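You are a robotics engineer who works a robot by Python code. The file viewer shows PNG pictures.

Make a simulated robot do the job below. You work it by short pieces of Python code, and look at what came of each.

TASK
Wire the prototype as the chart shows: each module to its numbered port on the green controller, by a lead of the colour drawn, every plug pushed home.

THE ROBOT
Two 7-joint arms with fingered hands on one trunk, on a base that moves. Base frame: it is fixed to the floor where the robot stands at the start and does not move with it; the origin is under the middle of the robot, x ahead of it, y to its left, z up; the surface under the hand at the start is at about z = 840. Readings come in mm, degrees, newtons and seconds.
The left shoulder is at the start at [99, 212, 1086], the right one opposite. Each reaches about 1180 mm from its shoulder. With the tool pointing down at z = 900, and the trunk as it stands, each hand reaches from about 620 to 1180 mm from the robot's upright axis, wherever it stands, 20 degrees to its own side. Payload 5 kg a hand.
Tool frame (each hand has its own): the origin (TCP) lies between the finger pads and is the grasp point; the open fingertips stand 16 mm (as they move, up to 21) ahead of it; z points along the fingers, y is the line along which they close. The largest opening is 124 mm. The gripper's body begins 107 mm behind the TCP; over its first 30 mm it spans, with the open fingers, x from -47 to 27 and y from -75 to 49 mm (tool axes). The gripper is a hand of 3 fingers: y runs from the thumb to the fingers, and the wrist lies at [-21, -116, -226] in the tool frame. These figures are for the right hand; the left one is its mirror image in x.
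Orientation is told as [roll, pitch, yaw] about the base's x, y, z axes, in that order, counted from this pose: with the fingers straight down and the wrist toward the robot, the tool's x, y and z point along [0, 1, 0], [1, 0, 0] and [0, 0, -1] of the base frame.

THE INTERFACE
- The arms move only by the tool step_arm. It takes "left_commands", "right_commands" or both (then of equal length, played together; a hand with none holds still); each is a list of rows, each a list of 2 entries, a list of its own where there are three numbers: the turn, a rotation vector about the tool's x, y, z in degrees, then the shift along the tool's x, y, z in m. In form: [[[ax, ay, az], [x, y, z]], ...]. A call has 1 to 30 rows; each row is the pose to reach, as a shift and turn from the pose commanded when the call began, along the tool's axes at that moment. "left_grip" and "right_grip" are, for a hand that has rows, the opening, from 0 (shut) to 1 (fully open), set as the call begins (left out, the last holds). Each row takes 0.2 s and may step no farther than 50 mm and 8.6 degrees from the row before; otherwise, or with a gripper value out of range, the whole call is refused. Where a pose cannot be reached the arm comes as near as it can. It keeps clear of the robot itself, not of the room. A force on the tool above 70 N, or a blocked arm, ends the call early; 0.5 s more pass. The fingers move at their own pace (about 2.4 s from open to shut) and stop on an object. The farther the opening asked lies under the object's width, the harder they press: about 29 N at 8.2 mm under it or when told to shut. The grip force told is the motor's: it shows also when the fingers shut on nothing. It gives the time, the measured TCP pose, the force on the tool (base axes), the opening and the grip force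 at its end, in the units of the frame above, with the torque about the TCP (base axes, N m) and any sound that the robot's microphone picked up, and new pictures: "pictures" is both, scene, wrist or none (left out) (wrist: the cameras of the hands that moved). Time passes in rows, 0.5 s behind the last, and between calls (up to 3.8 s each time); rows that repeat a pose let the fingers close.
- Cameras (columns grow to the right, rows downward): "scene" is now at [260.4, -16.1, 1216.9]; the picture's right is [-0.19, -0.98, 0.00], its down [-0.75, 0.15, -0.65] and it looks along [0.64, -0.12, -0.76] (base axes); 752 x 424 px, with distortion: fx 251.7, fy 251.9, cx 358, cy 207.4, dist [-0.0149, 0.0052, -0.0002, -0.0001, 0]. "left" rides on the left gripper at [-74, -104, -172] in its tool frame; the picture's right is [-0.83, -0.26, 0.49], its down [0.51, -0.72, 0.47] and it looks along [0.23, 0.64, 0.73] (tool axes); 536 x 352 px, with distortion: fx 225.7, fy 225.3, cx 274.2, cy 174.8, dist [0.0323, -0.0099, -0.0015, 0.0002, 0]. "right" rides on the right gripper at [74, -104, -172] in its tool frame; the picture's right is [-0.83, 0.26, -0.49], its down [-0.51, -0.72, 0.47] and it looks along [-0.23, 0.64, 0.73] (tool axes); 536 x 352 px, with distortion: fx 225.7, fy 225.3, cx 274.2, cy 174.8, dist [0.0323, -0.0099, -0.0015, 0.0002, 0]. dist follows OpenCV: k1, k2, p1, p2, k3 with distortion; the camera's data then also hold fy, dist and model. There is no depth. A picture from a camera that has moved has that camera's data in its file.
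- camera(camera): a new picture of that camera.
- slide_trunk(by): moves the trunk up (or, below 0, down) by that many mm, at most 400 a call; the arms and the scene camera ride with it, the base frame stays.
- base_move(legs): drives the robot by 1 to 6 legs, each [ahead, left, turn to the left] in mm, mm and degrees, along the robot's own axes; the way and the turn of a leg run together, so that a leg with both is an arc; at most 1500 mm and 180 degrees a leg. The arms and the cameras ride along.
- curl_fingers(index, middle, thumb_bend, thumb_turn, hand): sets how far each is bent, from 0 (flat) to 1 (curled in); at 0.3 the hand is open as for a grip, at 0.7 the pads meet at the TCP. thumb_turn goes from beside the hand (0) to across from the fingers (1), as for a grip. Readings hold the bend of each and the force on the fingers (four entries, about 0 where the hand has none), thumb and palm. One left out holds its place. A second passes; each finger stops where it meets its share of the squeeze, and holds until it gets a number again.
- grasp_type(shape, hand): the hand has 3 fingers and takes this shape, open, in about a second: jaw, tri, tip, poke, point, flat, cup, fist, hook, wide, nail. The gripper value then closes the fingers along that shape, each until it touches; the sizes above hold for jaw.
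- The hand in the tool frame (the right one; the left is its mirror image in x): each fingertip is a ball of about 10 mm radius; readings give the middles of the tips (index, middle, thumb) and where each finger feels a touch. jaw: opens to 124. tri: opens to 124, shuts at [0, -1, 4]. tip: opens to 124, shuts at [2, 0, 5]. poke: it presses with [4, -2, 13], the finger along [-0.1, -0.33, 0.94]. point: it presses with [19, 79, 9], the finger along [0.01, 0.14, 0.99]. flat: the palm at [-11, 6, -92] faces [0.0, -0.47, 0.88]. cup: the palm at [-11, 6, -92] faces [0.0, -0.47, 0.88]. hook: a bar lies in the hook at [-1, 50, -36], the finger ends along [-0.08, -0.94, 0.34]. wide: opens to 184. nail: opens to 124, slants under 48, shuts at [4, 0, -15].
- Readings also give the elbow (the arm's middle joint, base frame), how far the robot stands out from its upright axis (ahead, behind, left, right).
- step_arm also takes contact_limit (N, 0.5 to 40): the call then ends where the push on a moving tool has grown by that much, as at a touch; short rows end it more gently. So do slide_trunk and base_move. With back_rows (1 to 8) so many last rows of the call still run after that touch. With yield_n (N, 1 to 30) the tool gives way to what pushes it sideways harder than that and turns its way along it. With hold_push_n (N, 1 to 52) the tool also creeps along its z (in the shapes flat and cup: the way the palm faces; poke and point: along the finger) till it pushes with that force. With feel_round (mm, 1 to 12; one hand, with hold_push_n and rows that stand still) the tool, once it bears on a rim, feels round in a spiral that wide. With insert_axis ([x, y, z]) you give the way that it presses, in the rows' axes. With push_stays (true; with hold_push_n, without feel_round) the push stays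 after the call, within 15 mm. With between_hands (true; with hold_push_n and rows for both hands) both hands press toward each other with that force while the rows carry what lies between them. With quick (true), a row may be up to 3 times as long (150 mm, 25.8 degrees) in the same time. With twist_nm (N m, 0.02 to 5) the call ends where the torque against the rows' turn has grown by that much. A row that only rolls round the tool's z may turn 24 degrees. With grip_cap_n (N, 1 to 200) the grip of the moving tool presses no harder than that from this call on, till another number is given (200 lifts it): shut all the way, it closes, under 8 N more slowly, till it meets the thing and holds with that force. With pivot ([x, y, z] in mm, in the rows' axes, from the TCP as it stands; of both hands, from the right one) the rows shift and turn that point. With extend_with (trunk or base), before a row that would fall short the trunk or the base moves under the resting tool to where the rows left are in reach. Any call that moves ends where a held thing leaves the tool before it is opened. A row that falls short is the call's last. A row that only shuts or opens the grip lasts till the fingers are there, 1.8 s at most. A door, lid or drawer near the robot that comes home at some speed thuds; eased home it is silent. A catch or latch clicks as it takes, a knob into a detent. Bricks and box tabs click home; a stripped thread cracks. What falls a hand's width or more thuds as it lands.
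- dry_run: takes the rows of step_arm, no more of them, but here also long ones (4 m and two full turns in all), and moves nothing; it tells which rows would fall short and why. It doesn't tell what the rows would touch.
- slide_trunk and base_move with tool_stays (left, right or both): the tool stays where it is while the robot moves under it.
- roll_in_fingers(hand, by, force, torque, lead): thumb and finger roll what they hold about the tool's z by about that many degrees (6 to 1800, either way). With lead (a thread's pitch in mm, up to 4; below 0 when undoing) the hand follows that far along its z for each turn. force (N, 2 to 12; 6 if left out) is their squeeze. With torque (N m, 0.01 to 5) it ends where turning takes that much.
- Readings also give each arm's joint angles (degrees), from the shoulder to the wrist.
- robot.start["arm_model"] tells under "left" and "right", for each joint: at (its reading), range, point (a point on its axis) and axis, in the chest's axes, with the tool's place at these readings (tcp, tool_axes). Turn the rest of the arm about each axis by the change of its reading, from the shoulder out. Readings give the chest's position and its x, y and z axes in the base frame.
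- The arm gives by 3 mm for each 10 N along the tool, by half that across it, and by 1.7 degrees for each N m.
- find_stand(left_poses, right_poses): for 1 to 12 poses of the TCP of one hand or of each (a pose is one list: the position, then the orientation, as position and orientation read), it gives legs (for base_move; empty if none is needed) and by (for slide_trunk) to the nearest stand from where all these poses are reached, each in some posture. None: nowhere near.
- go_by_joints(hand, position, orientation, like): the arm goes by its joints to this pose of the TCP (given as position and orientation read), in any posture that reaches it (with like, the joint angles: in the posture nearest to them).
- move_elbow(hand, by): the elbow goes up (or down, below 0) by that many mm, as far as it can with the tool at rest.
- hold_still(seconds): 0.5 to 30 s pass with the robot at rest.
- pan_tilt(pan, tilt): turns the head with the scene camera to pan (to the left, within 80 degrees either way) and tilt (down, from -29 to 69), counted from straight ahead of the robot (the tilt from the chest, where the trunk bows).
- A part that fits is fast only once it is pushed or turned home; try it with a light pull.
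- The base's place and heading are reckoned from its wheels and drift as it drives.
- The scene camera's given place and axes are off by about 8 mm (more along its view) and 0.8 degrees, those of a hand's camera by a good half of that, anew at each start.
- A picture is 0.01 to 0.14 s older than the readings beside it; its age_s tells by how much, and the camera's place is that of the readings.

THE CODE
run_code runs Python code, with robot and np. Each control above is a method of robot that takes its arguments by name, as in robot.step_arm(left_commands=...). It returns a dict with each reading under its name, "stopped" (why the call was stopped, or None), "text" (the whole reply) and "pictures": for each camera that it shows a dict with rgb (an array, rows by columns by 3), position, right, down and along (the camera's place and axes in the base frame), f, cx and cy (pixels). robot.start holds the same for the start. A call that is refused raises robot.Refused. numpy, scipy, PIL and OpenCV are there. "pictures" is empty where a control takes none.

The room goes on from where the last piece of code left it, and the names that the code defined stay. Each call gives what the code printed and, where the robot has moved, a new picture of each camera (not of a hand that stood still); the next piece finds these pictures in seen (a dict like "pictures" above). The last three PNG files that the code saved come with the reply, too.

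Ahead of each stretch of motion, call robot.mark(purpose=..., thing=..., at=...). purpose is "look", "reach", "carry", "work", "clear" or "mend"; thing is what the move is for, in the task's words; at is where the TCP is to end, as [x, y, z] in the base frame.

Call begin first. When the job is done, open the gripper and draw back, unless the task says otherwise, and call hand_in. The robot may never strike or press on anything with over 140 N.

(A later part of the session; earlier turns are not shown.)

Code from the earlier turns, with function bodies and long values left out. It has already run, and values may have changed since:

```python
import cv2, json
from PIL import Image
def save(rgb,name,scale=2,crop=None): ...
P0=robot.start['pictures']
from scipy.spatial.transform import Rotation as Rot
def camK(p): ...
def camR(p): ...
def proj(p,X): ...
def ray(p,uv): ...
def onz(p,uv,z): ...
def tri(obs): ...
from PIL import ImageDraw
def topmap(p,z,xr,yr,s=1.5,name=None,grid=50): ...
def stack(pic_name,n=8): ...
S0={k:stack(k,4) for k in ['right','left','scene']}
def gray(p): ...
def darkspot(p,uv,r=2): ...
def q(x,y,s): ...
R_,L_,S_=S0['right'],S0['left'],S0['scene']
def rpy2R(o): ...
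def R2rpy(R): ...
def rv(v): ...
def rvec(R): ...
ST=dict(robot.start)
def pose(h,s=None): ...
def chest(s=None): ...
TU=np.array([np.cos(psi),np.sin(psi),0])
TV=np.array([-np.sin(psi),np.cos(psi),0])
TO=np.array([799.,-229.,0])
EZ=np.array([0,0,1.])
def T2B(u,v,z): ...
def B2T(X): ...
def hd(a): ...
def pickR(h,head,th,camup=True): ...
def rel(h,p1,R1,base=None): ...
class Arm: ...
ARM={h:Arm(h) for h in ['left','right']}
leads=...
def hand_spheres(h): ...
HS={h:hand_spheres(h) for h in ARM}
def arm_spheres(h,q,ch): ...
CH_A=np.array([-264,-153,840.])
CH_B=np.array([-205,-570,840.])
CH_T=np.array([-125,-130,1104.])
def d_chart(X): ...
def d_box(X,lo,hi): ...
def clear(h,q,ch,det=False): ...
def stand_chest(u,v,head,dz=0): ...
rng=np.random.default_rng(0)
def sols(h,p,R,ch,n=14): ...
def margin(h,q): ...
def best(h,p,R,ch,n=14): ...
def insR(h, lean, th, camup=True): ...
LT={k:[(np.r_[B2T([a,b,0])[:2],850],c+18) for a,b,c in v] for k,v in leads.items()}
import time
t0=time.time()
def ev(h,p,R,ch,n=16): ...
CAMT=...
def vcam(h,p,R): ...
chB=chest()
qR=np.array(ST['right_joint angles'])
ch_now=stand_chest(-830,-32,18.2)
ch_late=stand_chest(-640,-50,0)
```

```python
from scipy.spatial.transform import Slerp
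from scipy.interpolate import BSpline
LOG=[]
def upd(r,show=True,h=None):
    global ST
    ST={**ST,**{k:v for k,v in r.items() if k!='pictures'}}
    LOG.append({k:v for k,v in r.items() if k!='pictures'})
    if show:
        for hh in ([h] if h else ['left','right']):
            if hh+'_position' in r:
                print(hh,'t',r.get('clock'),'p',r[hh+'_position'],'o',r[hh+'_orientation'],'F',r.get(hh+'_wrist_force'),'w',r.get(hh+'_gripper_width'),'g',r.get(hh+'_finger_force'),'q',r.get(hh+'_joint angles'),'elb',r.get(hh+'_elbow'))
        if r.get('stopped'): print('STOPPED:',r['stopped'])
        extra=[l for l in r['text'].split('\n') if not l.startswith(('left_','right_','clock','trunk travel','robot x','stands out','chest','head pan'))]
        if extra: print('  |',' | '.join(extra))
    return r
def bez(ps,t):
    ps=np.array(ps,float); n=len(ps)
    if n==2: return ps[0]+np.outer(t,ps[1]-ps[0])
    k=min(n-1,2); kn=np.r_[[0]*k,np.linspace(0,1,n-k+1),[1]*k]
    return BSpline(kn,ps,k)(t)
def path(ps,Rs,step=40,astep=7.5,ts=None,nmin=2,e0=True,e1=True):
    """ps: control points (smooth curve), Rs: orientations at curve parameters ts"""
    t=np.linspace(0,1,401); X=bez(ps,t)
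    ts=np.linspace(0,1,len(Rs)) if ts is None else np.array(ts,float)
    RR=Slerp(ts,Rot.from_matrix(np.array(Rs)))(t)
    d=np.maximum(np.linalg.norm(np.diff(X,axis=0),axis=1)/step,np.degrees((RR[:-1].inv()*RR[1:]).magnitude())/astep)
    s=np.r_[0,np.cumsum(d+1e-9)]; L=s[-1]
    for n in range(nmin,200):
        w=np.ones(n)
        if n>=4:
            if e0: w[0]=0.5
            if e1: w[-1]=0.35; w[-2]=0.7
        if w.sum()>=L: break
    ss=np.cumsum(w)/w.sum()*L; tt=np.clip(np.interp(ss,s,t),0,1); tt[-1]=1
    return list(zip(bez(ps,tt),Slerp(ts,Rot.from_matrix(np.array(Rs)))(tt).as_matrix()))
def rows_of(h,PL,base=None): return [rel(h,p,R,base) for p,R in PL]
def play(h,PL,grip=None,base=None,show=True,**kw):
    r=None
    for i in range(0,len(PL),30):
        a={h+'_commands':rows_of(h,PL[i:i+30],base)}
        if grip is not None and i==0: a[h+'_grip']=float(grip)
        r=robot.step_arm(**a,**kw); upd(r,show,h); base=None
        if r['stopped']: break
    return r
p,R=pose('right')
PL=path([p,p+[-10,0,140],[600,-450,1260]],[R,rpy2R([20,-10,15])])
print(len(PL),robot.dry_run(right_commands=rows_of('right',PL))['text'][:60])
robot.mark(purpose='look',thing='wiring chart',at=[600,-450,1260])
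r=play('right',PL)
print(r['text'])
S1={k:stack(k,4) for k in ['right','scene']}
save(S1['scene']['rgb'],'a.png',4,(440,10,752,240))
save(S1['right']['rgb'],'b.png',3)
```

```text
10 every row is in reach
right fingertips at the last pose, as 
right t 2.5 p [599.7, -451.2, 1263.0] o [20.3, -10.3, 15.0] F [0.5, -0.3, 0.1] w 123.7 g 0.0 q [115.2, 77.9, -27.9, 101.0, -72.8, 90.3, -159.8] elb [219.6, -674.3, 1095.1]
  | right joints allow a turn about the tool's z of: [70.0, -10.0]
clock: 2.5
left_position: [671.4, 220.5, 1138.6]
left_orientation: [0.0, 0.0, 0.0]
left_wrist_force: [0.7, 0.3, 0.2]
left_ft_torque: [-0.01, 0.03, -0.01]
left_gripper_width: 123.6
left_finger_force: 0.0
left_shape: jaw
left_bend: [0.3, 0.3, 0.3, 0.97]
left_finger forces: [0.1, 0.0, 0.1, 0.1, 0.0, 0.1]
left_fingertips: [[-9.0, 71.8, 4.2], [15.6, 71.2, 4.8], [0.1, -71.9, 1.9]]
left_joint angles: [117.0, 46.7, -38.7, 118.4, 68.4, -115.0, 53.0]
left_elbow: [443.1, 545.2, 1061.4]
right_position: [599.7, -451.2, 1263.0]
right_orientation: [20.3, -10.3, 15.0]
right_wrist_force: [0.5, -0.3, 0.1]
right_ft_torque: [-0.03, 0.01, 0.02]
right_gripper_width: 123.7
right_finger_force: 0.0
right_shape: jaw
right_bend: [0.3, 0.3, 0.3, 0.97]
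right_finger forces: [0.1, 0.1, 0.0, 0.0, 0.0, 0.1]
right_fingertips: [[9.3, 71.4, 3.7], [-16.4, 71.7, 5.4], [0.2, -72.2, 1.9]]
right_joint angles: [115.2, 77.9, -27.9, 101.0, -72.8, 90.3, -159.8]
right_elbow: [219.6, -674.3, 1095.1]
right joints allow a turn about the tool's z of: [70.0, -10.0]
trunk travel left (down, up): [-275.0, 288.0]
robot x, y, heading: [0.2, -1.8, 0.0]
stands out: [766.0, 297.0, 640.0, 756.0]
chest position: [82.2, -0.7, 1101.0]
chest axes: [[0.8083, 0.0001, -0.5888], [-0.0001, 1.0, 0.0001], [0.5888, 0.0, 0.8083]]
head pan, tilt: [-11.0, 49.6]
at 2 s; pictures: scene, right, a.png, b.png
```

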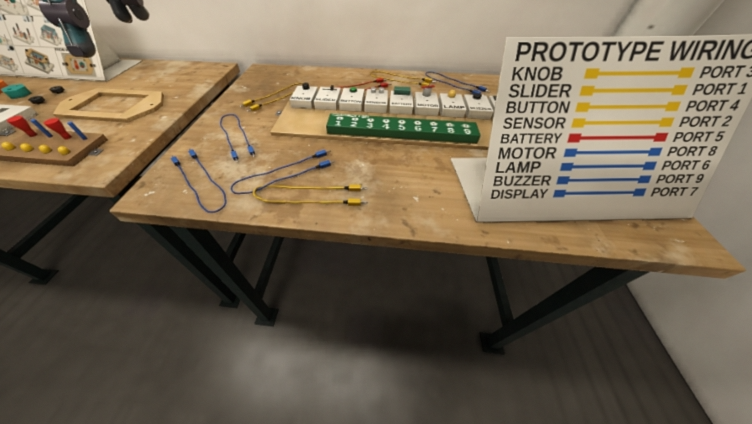

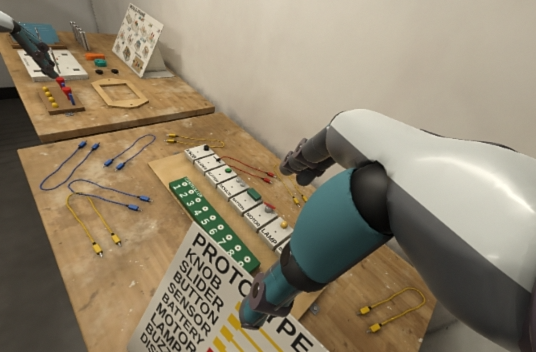

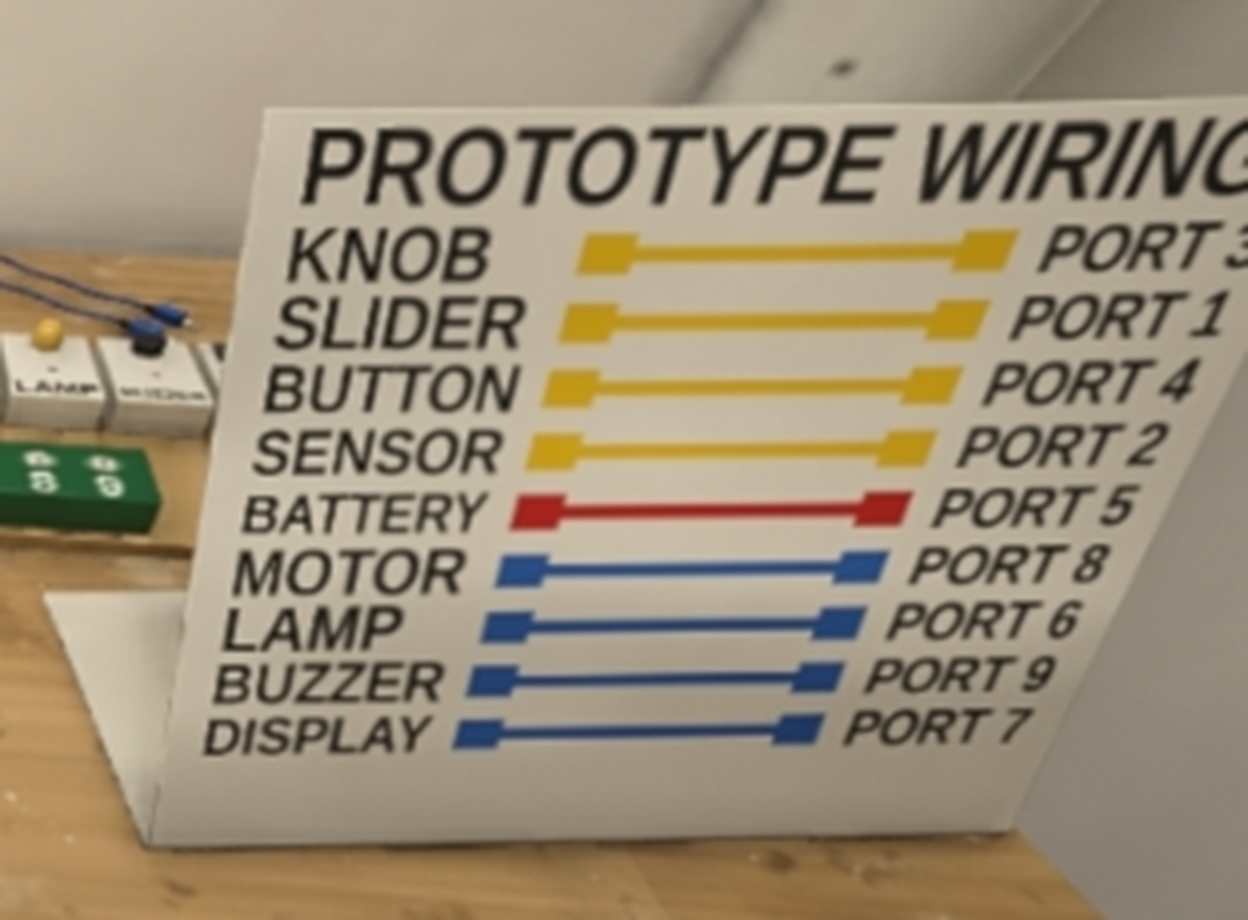

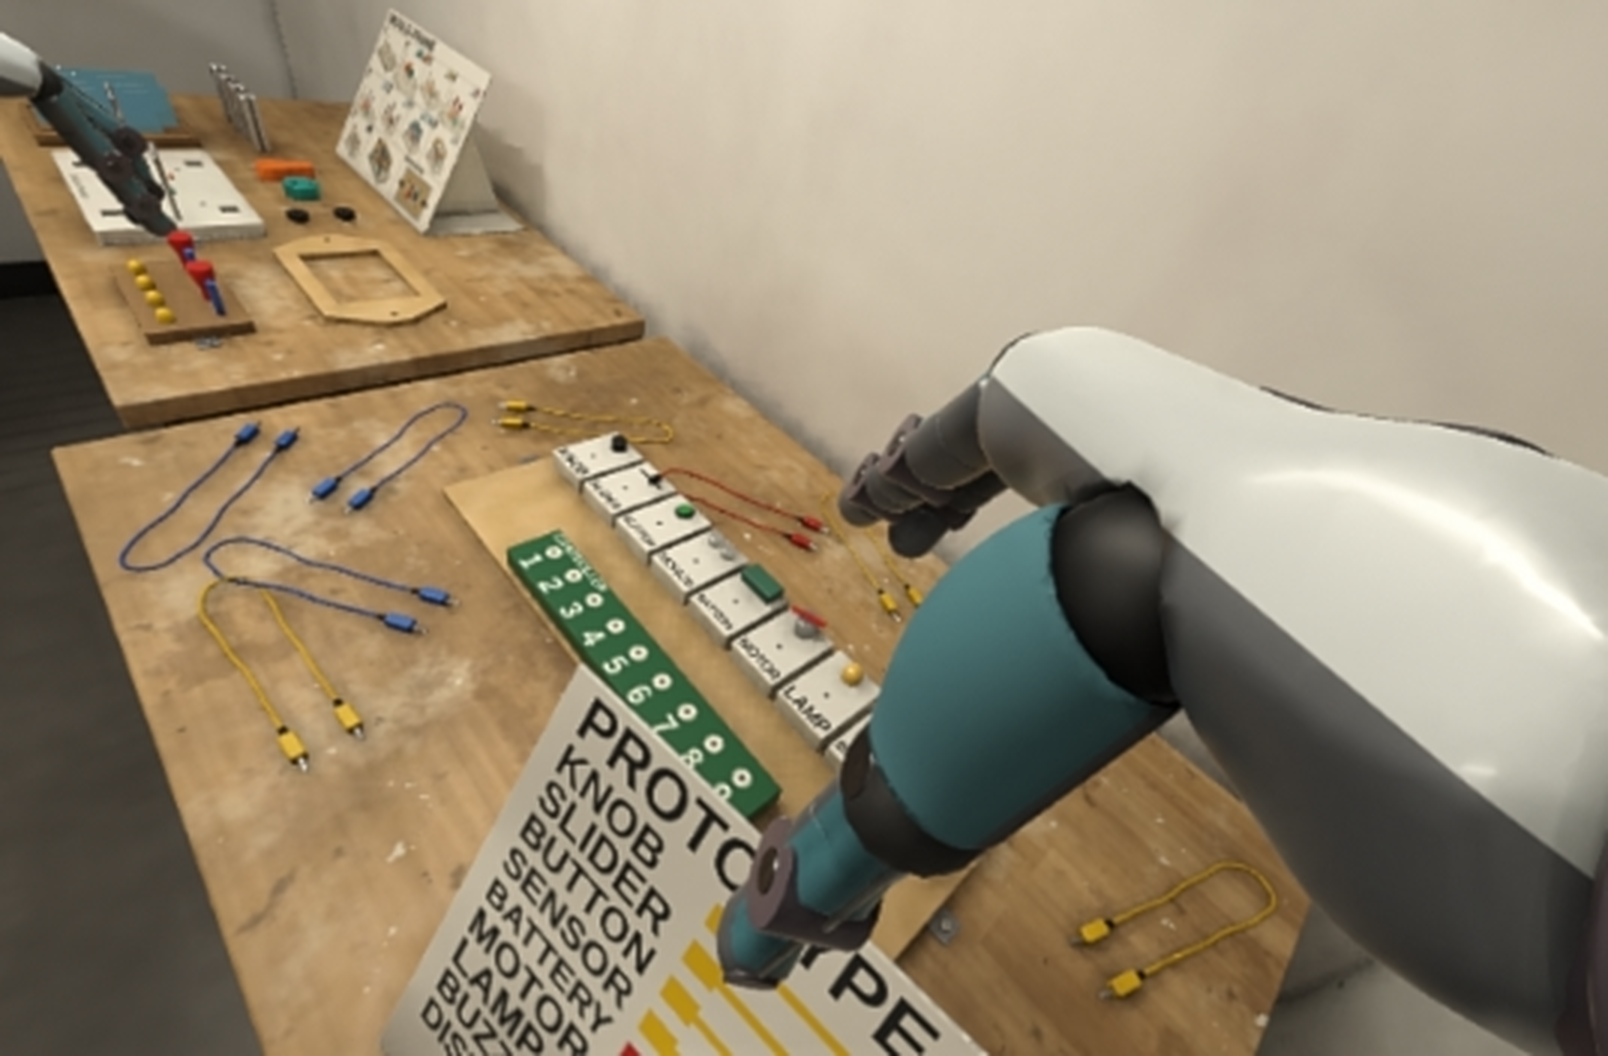

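```python
S1['left']=stack('left',4)
for k in S1: print(k,S0[k]['position'],S1[k]['position'],S0[k]['along'],S1[k]['along'])
p,R=pose('right'); print(R.T@(S1['right']['position']-p), np.round(camR(S1['right'])@R,4).tolist())
for k in ['scene','left']:
    a=gray(S0[k]);b=gray(S1[k])
    sl=(slice(70,240),slice(110,470)) if k=='scene' else (slice(100,300),slice(300,536))
    print(k,cv2.phaseCorrelate(a[sl].copy(),b[sl].copy()))
def tmap(p,z,ur,vr,s=1.5,name=None,grid=50):
    us=np.arange(ur[1],ur[0],-1/s); vs=np.arange(vr[1],vr[0],-1/s)
    U,V=np.meshgrid(us,vs,indexing='ij')
    X=TO+np.outer(U.ravel(),TU)+np.outer(V.ravel(),TV)+z*EZ
    uv=proj(p,X).astype(np.float32)
    out=cv2.remap(np.asarray(p['rgb']).astype(np.uint8),uv[:,0].reshape(U.shape),uv[:,1].reshape(U.shape),cv2.INTER_CUBIC)
    im=Image.fromarray(out); dr=ImageDraw.Draw(im,'RGBA')
    if grid:
        for x in np.arange(np.ceil(ur[0]/grid)*grid,ur[1],grid):
            v=(ur[1]-x)*s; dr.line([(0,v),(im.width,v)],fill=(255,255,255,60)); dr.text((2,v-11),str(int(x)),fill=(0,255,255,255))
        for y in np.arange(np.ceil(vr[0]/grid)*grid,vr[1],grid):
            u=(vr[1]-y)*s; dr.line([(u,0),(u,im.height)],fill=(255,255,255,60)); dr.text((u+2,2),str(int(y)),fill=(0,255,255,255))
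    if name: im.save(name)
    return im
tmap(S1['right'],844,(-350,480),(-620,650),1.3,'a.png')
def plen(p,pts,s,z=842): X=onz(p,[q(x,y,s) for x,y in pts],z); return np.linalg.norm(np.diff(X,axis=0),axis=1).sum()
print('Y4',plen(S1['right'],[(1117,925),(1170,898),(1215,868),(1240,866),(1265,880),(1274,903),(1258,922),(1200,950),(1152,975)],3))
print('B2',plen(S0['left'],[(1028,578),(980,540),(935,505),(905,475),(882,468),(863,485),(870,520),(910,548),(950,585),(990,620)],3))
print('B3',plen(S0['left'],[(897,682),(1000,755),(1060,790),(1110,840),(1127,880),(1100,910),(1050,885),(990,830),(940,795),(868,727)],3))
print('B1',plen(S0['left'],[(1308,550),(1220,630),(1180,675),(1115,720),(1090,765),(1125,802),(1190,783),(1250,705),(1300,660),(1368,597)],3))
print('Y2',plen(S0['left'],[(908,393),(950,325),(990,260),(1015,243),(1030,258),(1000,310),(945,395)],3))
print('Y1',plen(S1['right'],[(330,697),(290,630),(262,592),(235,580),(208,590),(205,620),(240,665),(280,725)],3))
print('R',plen(S1['right'],[(797,519),(740,500),(700,475),(672,470),(655,480),(680,497),(730,520),(785,537)],3))
```

```text
right [ 555.1 -138.9 1280. ] [ 468.7 -477.9 1427.1] [ 0.6416 -0.2321 -0.7311] [ 0.7322  0.2335 -0.6398]
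scene [ 260.4  -16.1 1216.9] [ 259.9  -16.1 1218.8] [ 0.6364 -0.1239 -0.7613] [ 0.6365 -0.1238 -0.7613]
left [ 565.6  145.3 1311.8] [ 565.5  145.4 1311.9] [ 0.6403  0.2336 -0.7318] [ 0.6404  0.2335 -0.7318]
[  71.90380458 -101.95481891 -170.99051959] [[-0.8292, 0.2627, -0.4934], [-0.5084, -0.7213, 0.4705], [-0.2322, 0.6409, 0.7316]]
scene ((0.11305108990913482, 0.6167938468320813), 0.9855637955371245)
left ((-0.027150817792460202, 0.00779975220451945), 0.9991096351146698)
Y4 380.9849130426368
B2 408.45578444094707
B3 413.69916911771367
B1 408.83683246506894
Y2 400.2589938903833
Y1 385.3768729574488
R 418.80621440963444
at 2 s; pictures: a.png
```

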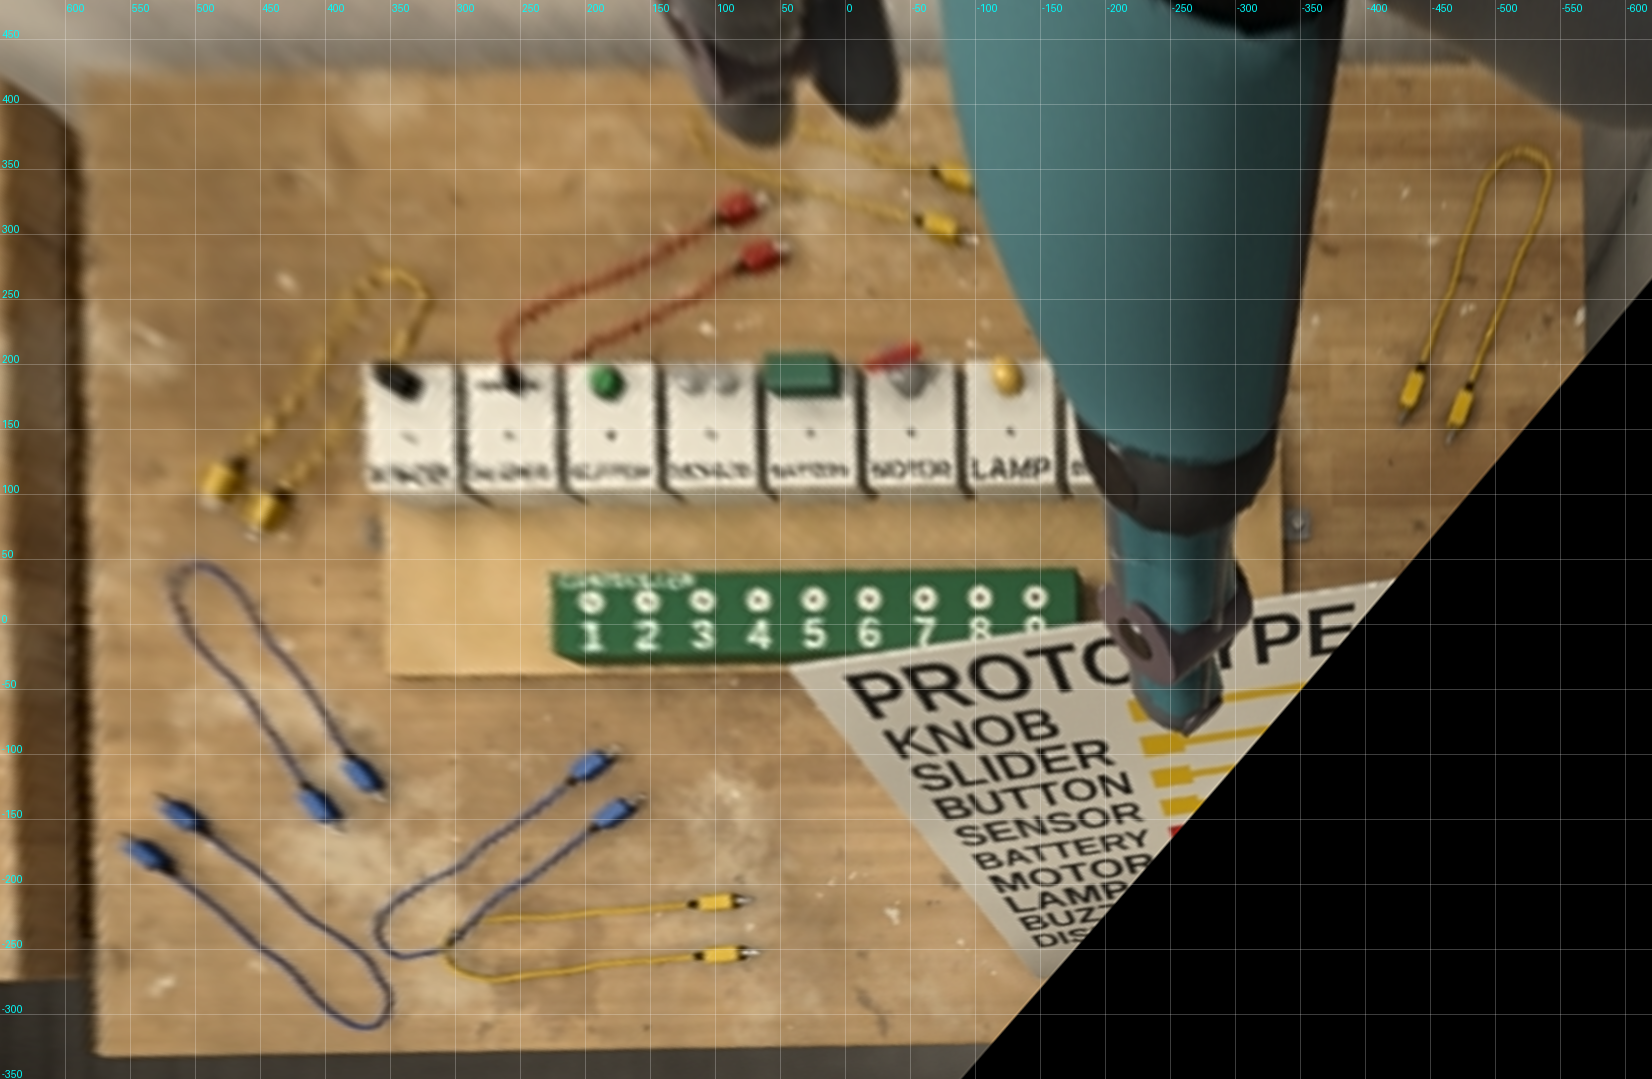

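```python
def RT(): return np.c_[TU,TV,EZ]
def chT(): c,C=chest(); return B2T(c),RT().T@C
def toB(p,R): return T2B(*p),RT()@R
def toT(p,R): return B2T(p),RT().T@R
def simulate(h,PL,q=None,verbose=False):
    ch=chT(); q=np.array(ST[h+'_joint angles'] if q is None else q,float); worst={}; emax=0; mm=999
    for i,(p,R) in enumerate(PL):
        q,e=ARM[h].ik(*toT(p,R),ch,q,30); emax=max(emax,e); mm=min(mm,margin(h,q)) if i>1 else mm
        c=clear(h,q,ch,True)
        for k in c: worst[k]=min(worst.get(k,1e9),c[k])
        if verbose: print(i,B2T(p).round(),q.round(),round(e,4),{k:int(v) for k,v in c.items()})
    print('n',len(PL),'q_end',q.round(),'elbowT',ARM[h].fk(q,ch)[2][3].round(),'err',round(emax,4),'margin',round(mm),{k:int(v) for k,v in worst.items()})
    return q
def dry(h,PL):
    sub=PL if len(PL)<=30 else [PL[int(round(i))] for i in np.linspace(0,len(PL)-1,30)]
    t=robot.dry_run(**{h+'_commands':rows_of(h,sub)})['text'].split('\n')[0]; print('dry:',t); return t.startswith('every')
def cur(h='left'): return toT(*pose(h))
def pathT(ps,Rs,**kw): return [toB(p,R) for p,R in path(ps,Rs,**kw)]
p,R=cur(); print(p)
Rp=pickR('left',-57,52)
tg=np.array([-145,172,850.])
PL=pathT([p,tg+[-25,70,200],tg+[-10,16,70]],[R,Rp,Rp],ts=[0,.85,1])
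simulate('left',PL,verbose=True); dry('left',PL)
```

```text
[-261.61097965  387.15850156 1138.6       ]
0 [-252.  372. 1129.] [ 115.   46.  -38.  119.   68. -113.   56.] 0.0 {'chart': 466, 'table': 267, 'wall': 653, 'mods': 416, 'ctrl': 392, 'self': 253}
1 [-234.  343. 1109.] [ 111.   45.  -37.  120.   66. -109.   62.] 0.0 {'chart': 445, 'table': 246, 'wall': 639, 'mods': 390, 'ctrl': 361, 'self': 253}
2 [-218.  315. 1088.] [ 107.   43.  -36.  122.   64. -104.   68.] 0.0 {'chart': 424, 'table': 228, 'wall': 626, 'mods': 363, 'ctrl': 329, 'self': 253}
3 [-202.  288. 1064.] [102.  42. -36. 124.  61. -99.  74.] 0.0 {'chart': 406, 'table': 213, 'wall': 614, 'mods': 336, 'ctrl': 296, 'self': 246}
4 [-189.  264. 1039.] [ 97.  41. -35. 126.  56. -94.  80.] 0.0 {'chart': 380, 'table': 199, 'wall': 605, 'mods': 311, 'ctrl': 264, 'self': 239}
5 [-177.  242. 1013.] [ 91.  40. -35. 128.  51. -88.  85.] 0.0 {'chart': 357, 'table': 182, 'wall': 599, 'mods': 288, 'ctrl': 232, 'self': 233}
6 [-168.  223.  985.] [ 85.  39. -34. 129.  46. -82.  89.] 0.0001 {'chart': 338, 'table': 164, 'wall': 594, 'mods': 267, 'ctrl': 202, 'self': 231}
7 [-161.  206.  957.] [ 78.  38. -34. 130.  39. -75.  94.] 0.0001 {'chart': 323, 'table': 134, 'wall': 588, 'mods': 250, 'ctrl': 175, 'self': 236}
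8 [-157.  193.  933.] [ 76.  37. -36. 130.  36. -74.  94.] 0.0 {'chart': 312, 'table': 110, 'wall': 584, 'mods': 238, 'ctrl': 155, 'self': 243}
9 [-155.  188.  920.] [ 75.  36. -36. 130.  35. -73.  94.] 0.0 {'chart': 308, 'table': 98, 'wall': 582, 'mods': 234, 'ctrl': 146, 'self': 244}
n 10 q_end [ 75.  36. -36. 130.  35. -73.  94.] elbowT [-627.  537.  798.] err 0.0001 margin 11 {'chart': 308, 'table': 98, 'wall': 582, 'mods': 234, 'ctrl': 146, 'self': 231}
dry: every row is in reach
at 2 s; pictures: scene
```

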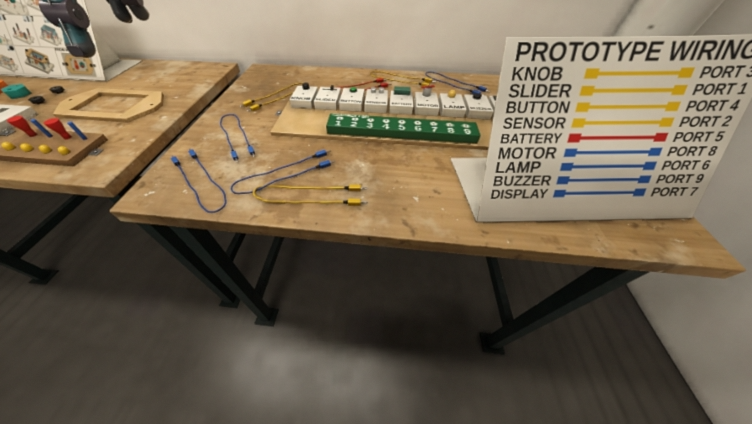

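```python
robot.mark(purpose='reach',thing='blue lead, first plug',at=T2B(*tg).round().tolist())
r=upd(robot.grasp_type(shape='tip',hand='left'),True,'left'); print(r['left_fingertips'],r['left_bend'])
r=play('left',PL,grip=24/124); print(r['left_fingertips'],r['left_bend'])
V={}
def snap(name,cams=('left',),n=3):
    for k in cams: V[name+'_'+k]=stack(k,n)
    V[name+'_st']=dict(ST)
    return V[name+'_'+cams[0]]
snap('h1',('left','scene','right'))
save(V['h1_left']['rgb'],'a.png',3)
save(V['h1_scene']['rgb'],'b.png',4,(100,0,420,240))
save(V['h1_right']['rgb'],'c.png',5,(0,60,240,270))
```

```text
left t 3.4 p [671.5, 220.4, 1138.6] o [0.0, 0.0, 0.0] F [-0.4, 0.5, 0.3] w 119.0 g 0.0 q [117.0, 46.7, -38.7, 118.4, 68.4, -115.0, 53.0] elb [441.1, 544.4, 1061.0]
[[-1.2, 66.8, 4.2], [13.0, -4.5, -50.9], [0.1, -71.9, 1.9]] [0.32, 0.9, 0.3, 0.97]
left t 5.9 p [709.6, -3.0, 920.7] o [-51.9, 0.0, 15.0] F [0.1, -0.2, -0.1] w 25.0 g 0.0 q [83.4, 42.9, -46.6, 130.0, 35.4, -67.9, 102.9] elb [383.0, 518.2, 852.1]
  | left joints allow a turn about the tool's z of: [360.0, -90.0]
[[-3.3, 17.9, 3.9], [12.0, -4.9, -57.6], [0.3, -20.1, 3.0]] [0.65, 0.93, 0.62, 1.0]
at 6 s; pictures: scene, left, a.png, b.png, c.png
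```

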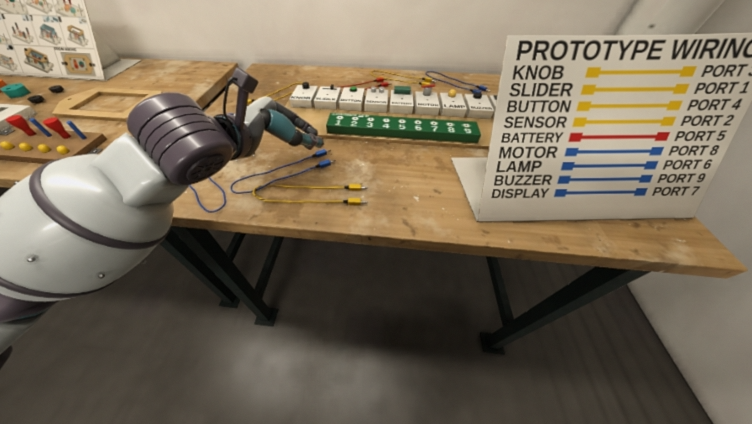

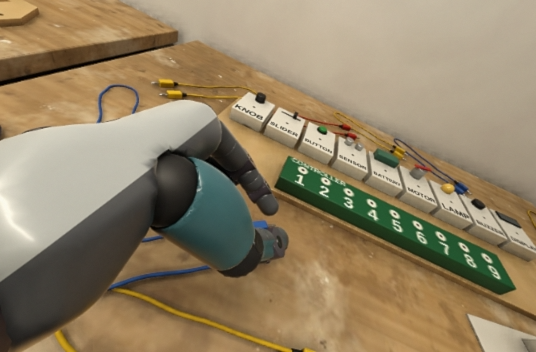

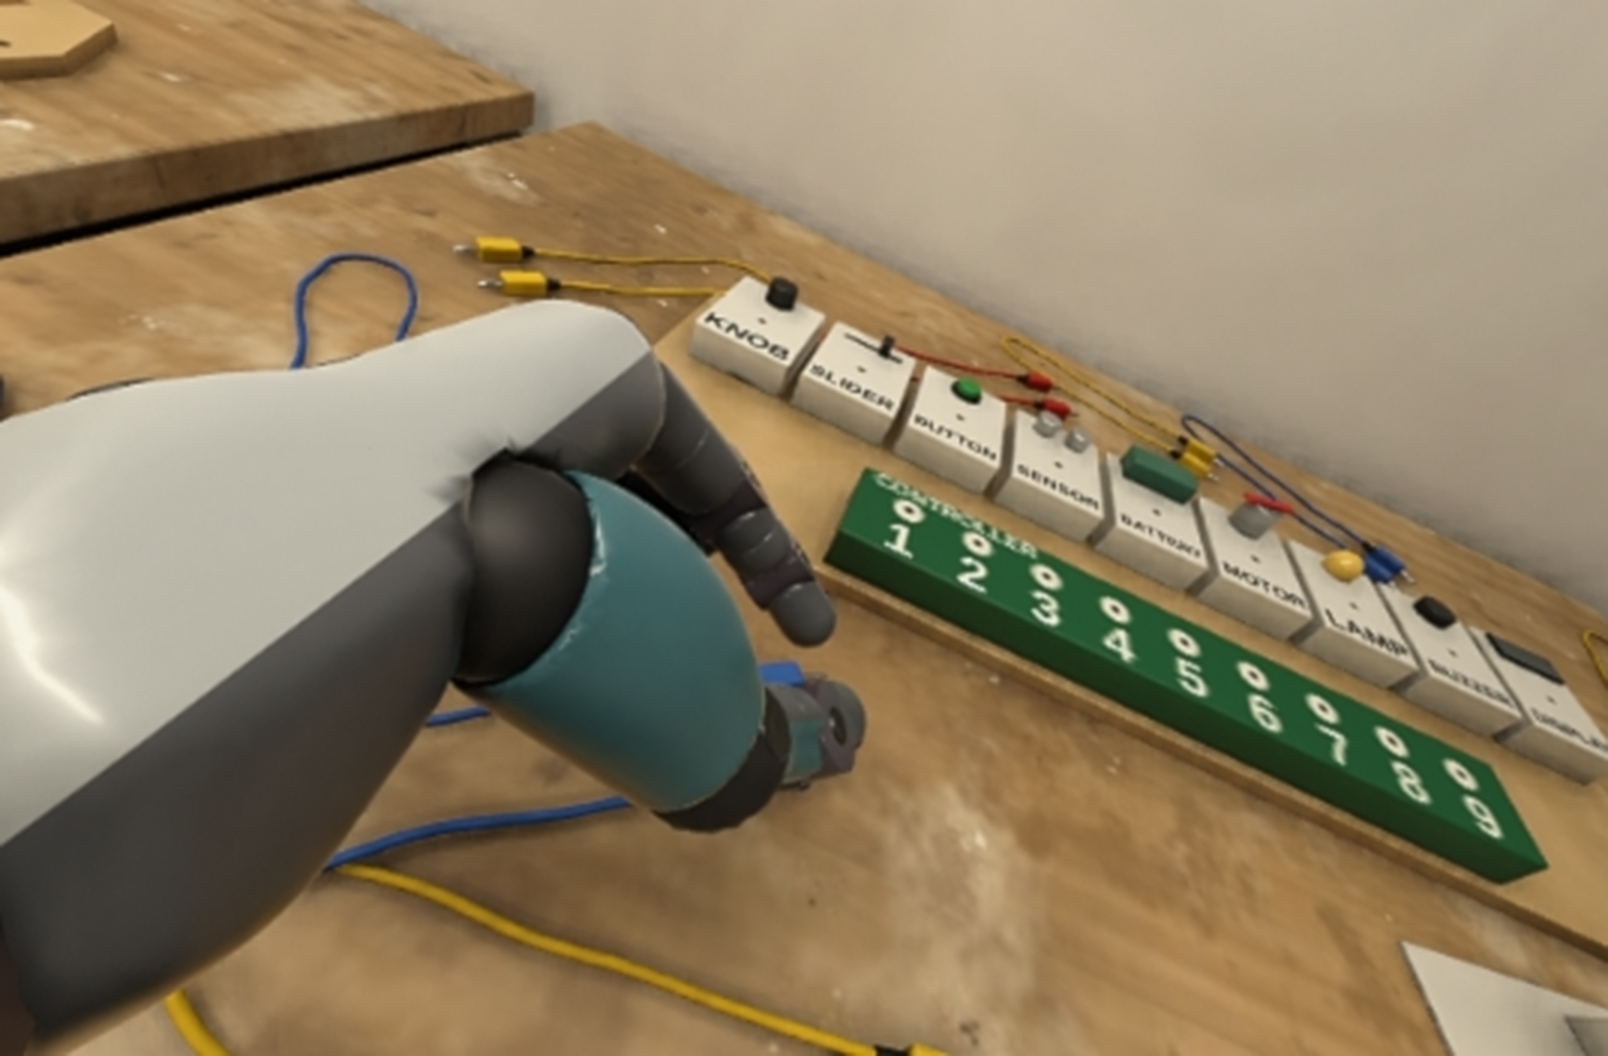

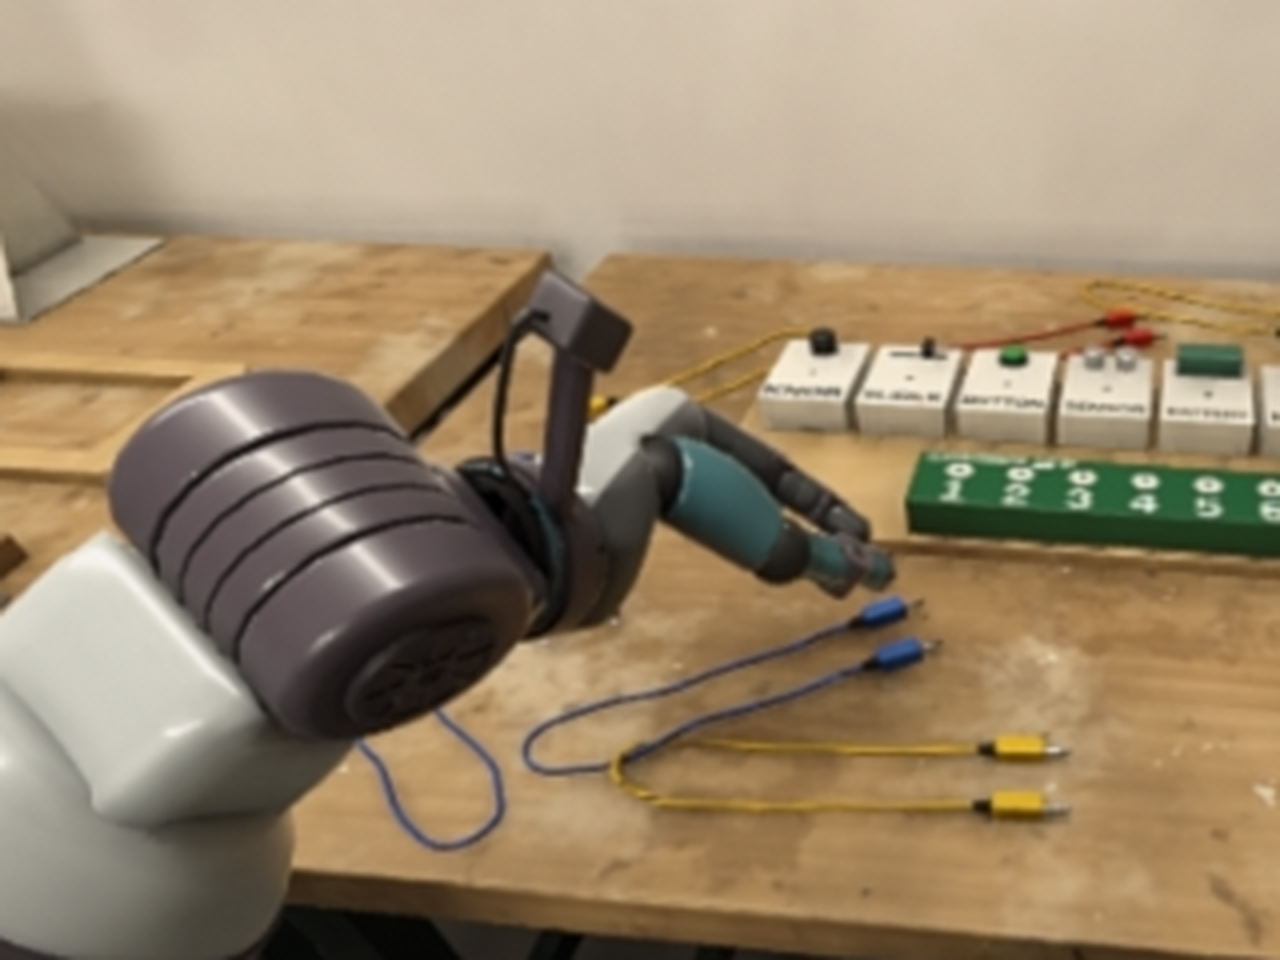

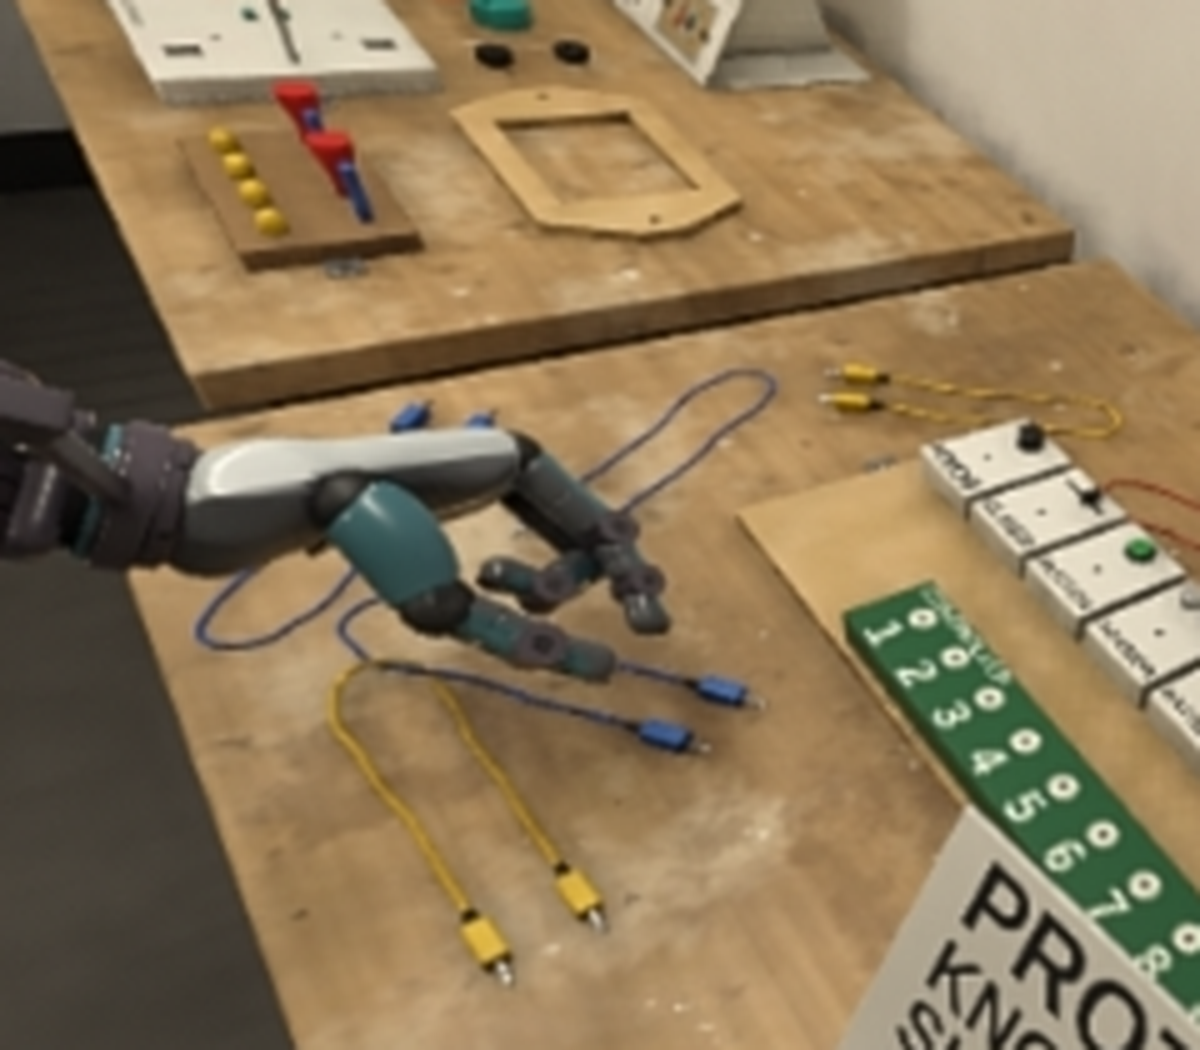

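```python
def rect(p,c,e1,e2,half,s,src=None):
    a=np.arange(-half,half+1e-6,1/s); A,B=np.meshgrid(a,a,indexing='ij')
    X=c+np.outer(A.ravel(),e1)+np.outer(B.ravel(),e2)
    uv=proj(p,X).astype(np.float32)
    im=src if src is not None else np.asarray(p.get('rgbf',p['rgb'])).astype(np.float32)
    out=cv2.remap(im,uv[:,0].reshape(A.shape),uv[:,1].reshape(A.shape),cv2.INTER_CUBIC,borderValue=(np.nan,)*3)
    return out,a
# corrected cameras
CAL={k:np.zeros(6) for k in ['left','right','scene']}
def cc(p,k,x=None,n=None):
    x=CAL[k] if x is None else x
    if n is not None: x=x+n
    M=camR(p); U,_,Vt=np.linalg.svd(M); M=U@Vt
    o=dict(p); o['position']=np.asarray(p['position'])+M.T@x[:3]; M2=(M.T@rv(x[3:])).T; o['right'],o['down'],o['along']=M2; return o
BD=dict(x=799.,y=-229.,psi=-18.2,zp=881.,zm=881.,du=120.,dv=0.,pp=40.,pm=72.)
def sockT(n,b=None):
    b=b or BD; i=int(n[1])
    return np.array([0,(5-i)*b['pp'],b['zp']]) if n[0]=='p' else np.array([b['du'],b['dv']+(5-i)*b['pm'],b['zm']])
def sockB(n,b=None):
    b=b or BD; return np.array([b['x'],b['y'],0])+rv([0,0,b['psi']])@sockT(n,b)
from scipy.ndimage import gaussian_filter
def find_sock(p,n,search=10,ret=False):
    c=sockB(n); s=4
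    im,a=rect(p,c,TU,TV,search+12,s)
    if np.isnan(im).mean()>0.15: return None
    im=np.nan_to_num(im,nan=float(np.nanmean(im)))
    g=im[...,0] if n[0]=='p' else im.mean(2)
    hs=11 if n[0]=='p' else 8
    t=np.arange(-hs,hs+1e-6,1/s); r=np.hypot(*np.meshgrid(t,t))
    T=((r<8)&(r>2.8)).astype(np.float32) if n[0]=='p' else (r>2.6).astype(np.float32)
    px=np.linalg.norm(c-p['position'])/p['f']
    T=gaussian_filter(T,0.6*px*s).astype(np.float32)
    M=cv2.matchTemplate(g.astype(np.float32),T,cv2.TM_CCOEFF_NORMED)
    i,j=np.unravel_index(np.argmax(M),M.shape); sc=M[i,j]
    if i in (0,M.shape[0]-1) or j in (0,M.shape[1]-1): return None
    di=0.5*(M[i-1,j]-M[i+1,j])/(M[i-1,j]+M[i+1,j]-2*sc); dj=0.5*(M[i,j-1]-M[i,j+1])/(M[i,j-1]+M[i,j+1]-2*sc)
    d=np.array([a[0]+hs+(i+di)/s,a[0]+hs+(j+dj)/s])
    return proj(p,c+d[0]*TU+d[1]*TV)[0],sc,d
VIEWS={'r0':('right',S0['right']),'l0':('left',S0['left']),'s0':('scene',S0['scene']),'r1':('right',S1['right']),'l1':('left',V['h1_left'])}
SN=['p%d'%i for i in range(1,10)]+['m%d'%i for i in range(1,10)]
for vn,(k,p) in VIEWS.items():
    o=[]
    for n in SN:
        f=find_sock(cc(p,k),n,12)
        if f: o.append('%s %.2f (%.1f %.1f)'%(n,f[1],*f[2]))
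    print(vn,'; '.join(o))
tmap(V['h1_left'],881,(-60,200),(-340,340),2.4,'a.png',grid=0)
```

```text
r0 p1 0.98 (-2.5 -0.1); p2 0.96 (-2.3 -0.0); p3 0.98 (-1.9 0.3); p4 0.99 (-1.4 0.5); p5 0.99 (-1.2 0.8); p6 0.99 (-0.8 1.2); p7 0.99 (-0.4 1.5); p8 0.66 (-0.1 3.7); p9 0.42 (-8.6 -8.3); m1 0.98 (-3.5 1.7); m2 0.99 (-3.0 1.6); m3 0.99 (-2.6 1.7); m4 0.99 (-2.4 1.9); m5 0.98 (-1.5 2.6); m6 0.98 (-0.8 3.1); m7 0.16 (7.8 -0.1); m8 0.15 (-5.9 12.6); m9 0.31 (-1.5 -7.7)
l0 p1 0.98 (3.1 -0.6); p2 0.96 (3.5 -1.0); p3 0.99 (4.1 -1.4); m1 0.99 (3.9 2.4); m2 0.98 (4.8 1.5); m3 0.98 (6.0 0.6); m4 0.98 (6.7 -0.3); m5 0.97 (7.3 -1.1)
s0 p1 0.93 (-2.5 -6.0); p2 0.85 (-2.7 -4.9); p3 0.93 (-2.0 -4.1); p4 0.93 (-1.4 -3.2); p5 0.95 (-0.9 -2.3); p6 0.94 (-0.1 -1.4); p7 0.93 (0.1 -0.5); p8 0.93 (0.3 0.6); p9 0.94 (0.8 1.6); m1 0.81 (-4.8 -6.1); m2 0.95 (-3.7 -5.1); m3 0.88 (-5.6 -3.7); m4 0.88 (-3.1 -2.0); m5 0.86 (-1.0 -0.3); m6 0.84 (1.0 1.4); m7 0.95 (0.2 2.7); m8 0.90 (-0.8 4.6); m9 0.59 (-6.6 -13.4)
r1 p1 0.96 (1.0 1.3); p2 0.95 (1.7 1.4); p3 0.98 (2.1 1.3); p4 0.98 (2.5 1.0); p5 0.98 (3.0 1.1); p6 0.99 (3.4 1.3); p7 0.99 (3.7 1.2); p8 0.99 (4.3 1.4); p9 0.99 (4.6 1.6); m1 0.88 (-0.5 4.2); m2 0.98 (1.1 4.6); m3 0.99 (1.3 3.2); m4 0.94 (1.9 2.9); m5 0.97 (3.0 3.5); m6 0.98 (3.3 3.0); m7 0.99 (3.9 3.5); m8 0.38 (-11.8 -11.1)
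l1 p1 0.96 (-1.4 2.8); p2 0.95 (-0.6 2.5); p3 0.96 (0.1 2.2); p4 0.97 (0.8 1.8); p5 0.97 (1.6 1.5); p6 0.97 (2.2 1.1); p7 0.96 (3.1 0.6); p8 0.97 (3.7 0.2); p9 0.96 (4.4 -0.2); m1 0.94 (-1.6 6.1); m2 0.95 (-0.2 5.4); m3 0.95 (1.4 4.7); m4 0.94 (2.9 3.8); m5 0.90 (4.2 2.9); m6 0.94 (5.8 1.7); m7 0.92 (7.2 0.6); m8 0.91 (8.4 -0.5); m9 0.90 (10.0 -2.0)
at 6 s; pictures: a.png
```

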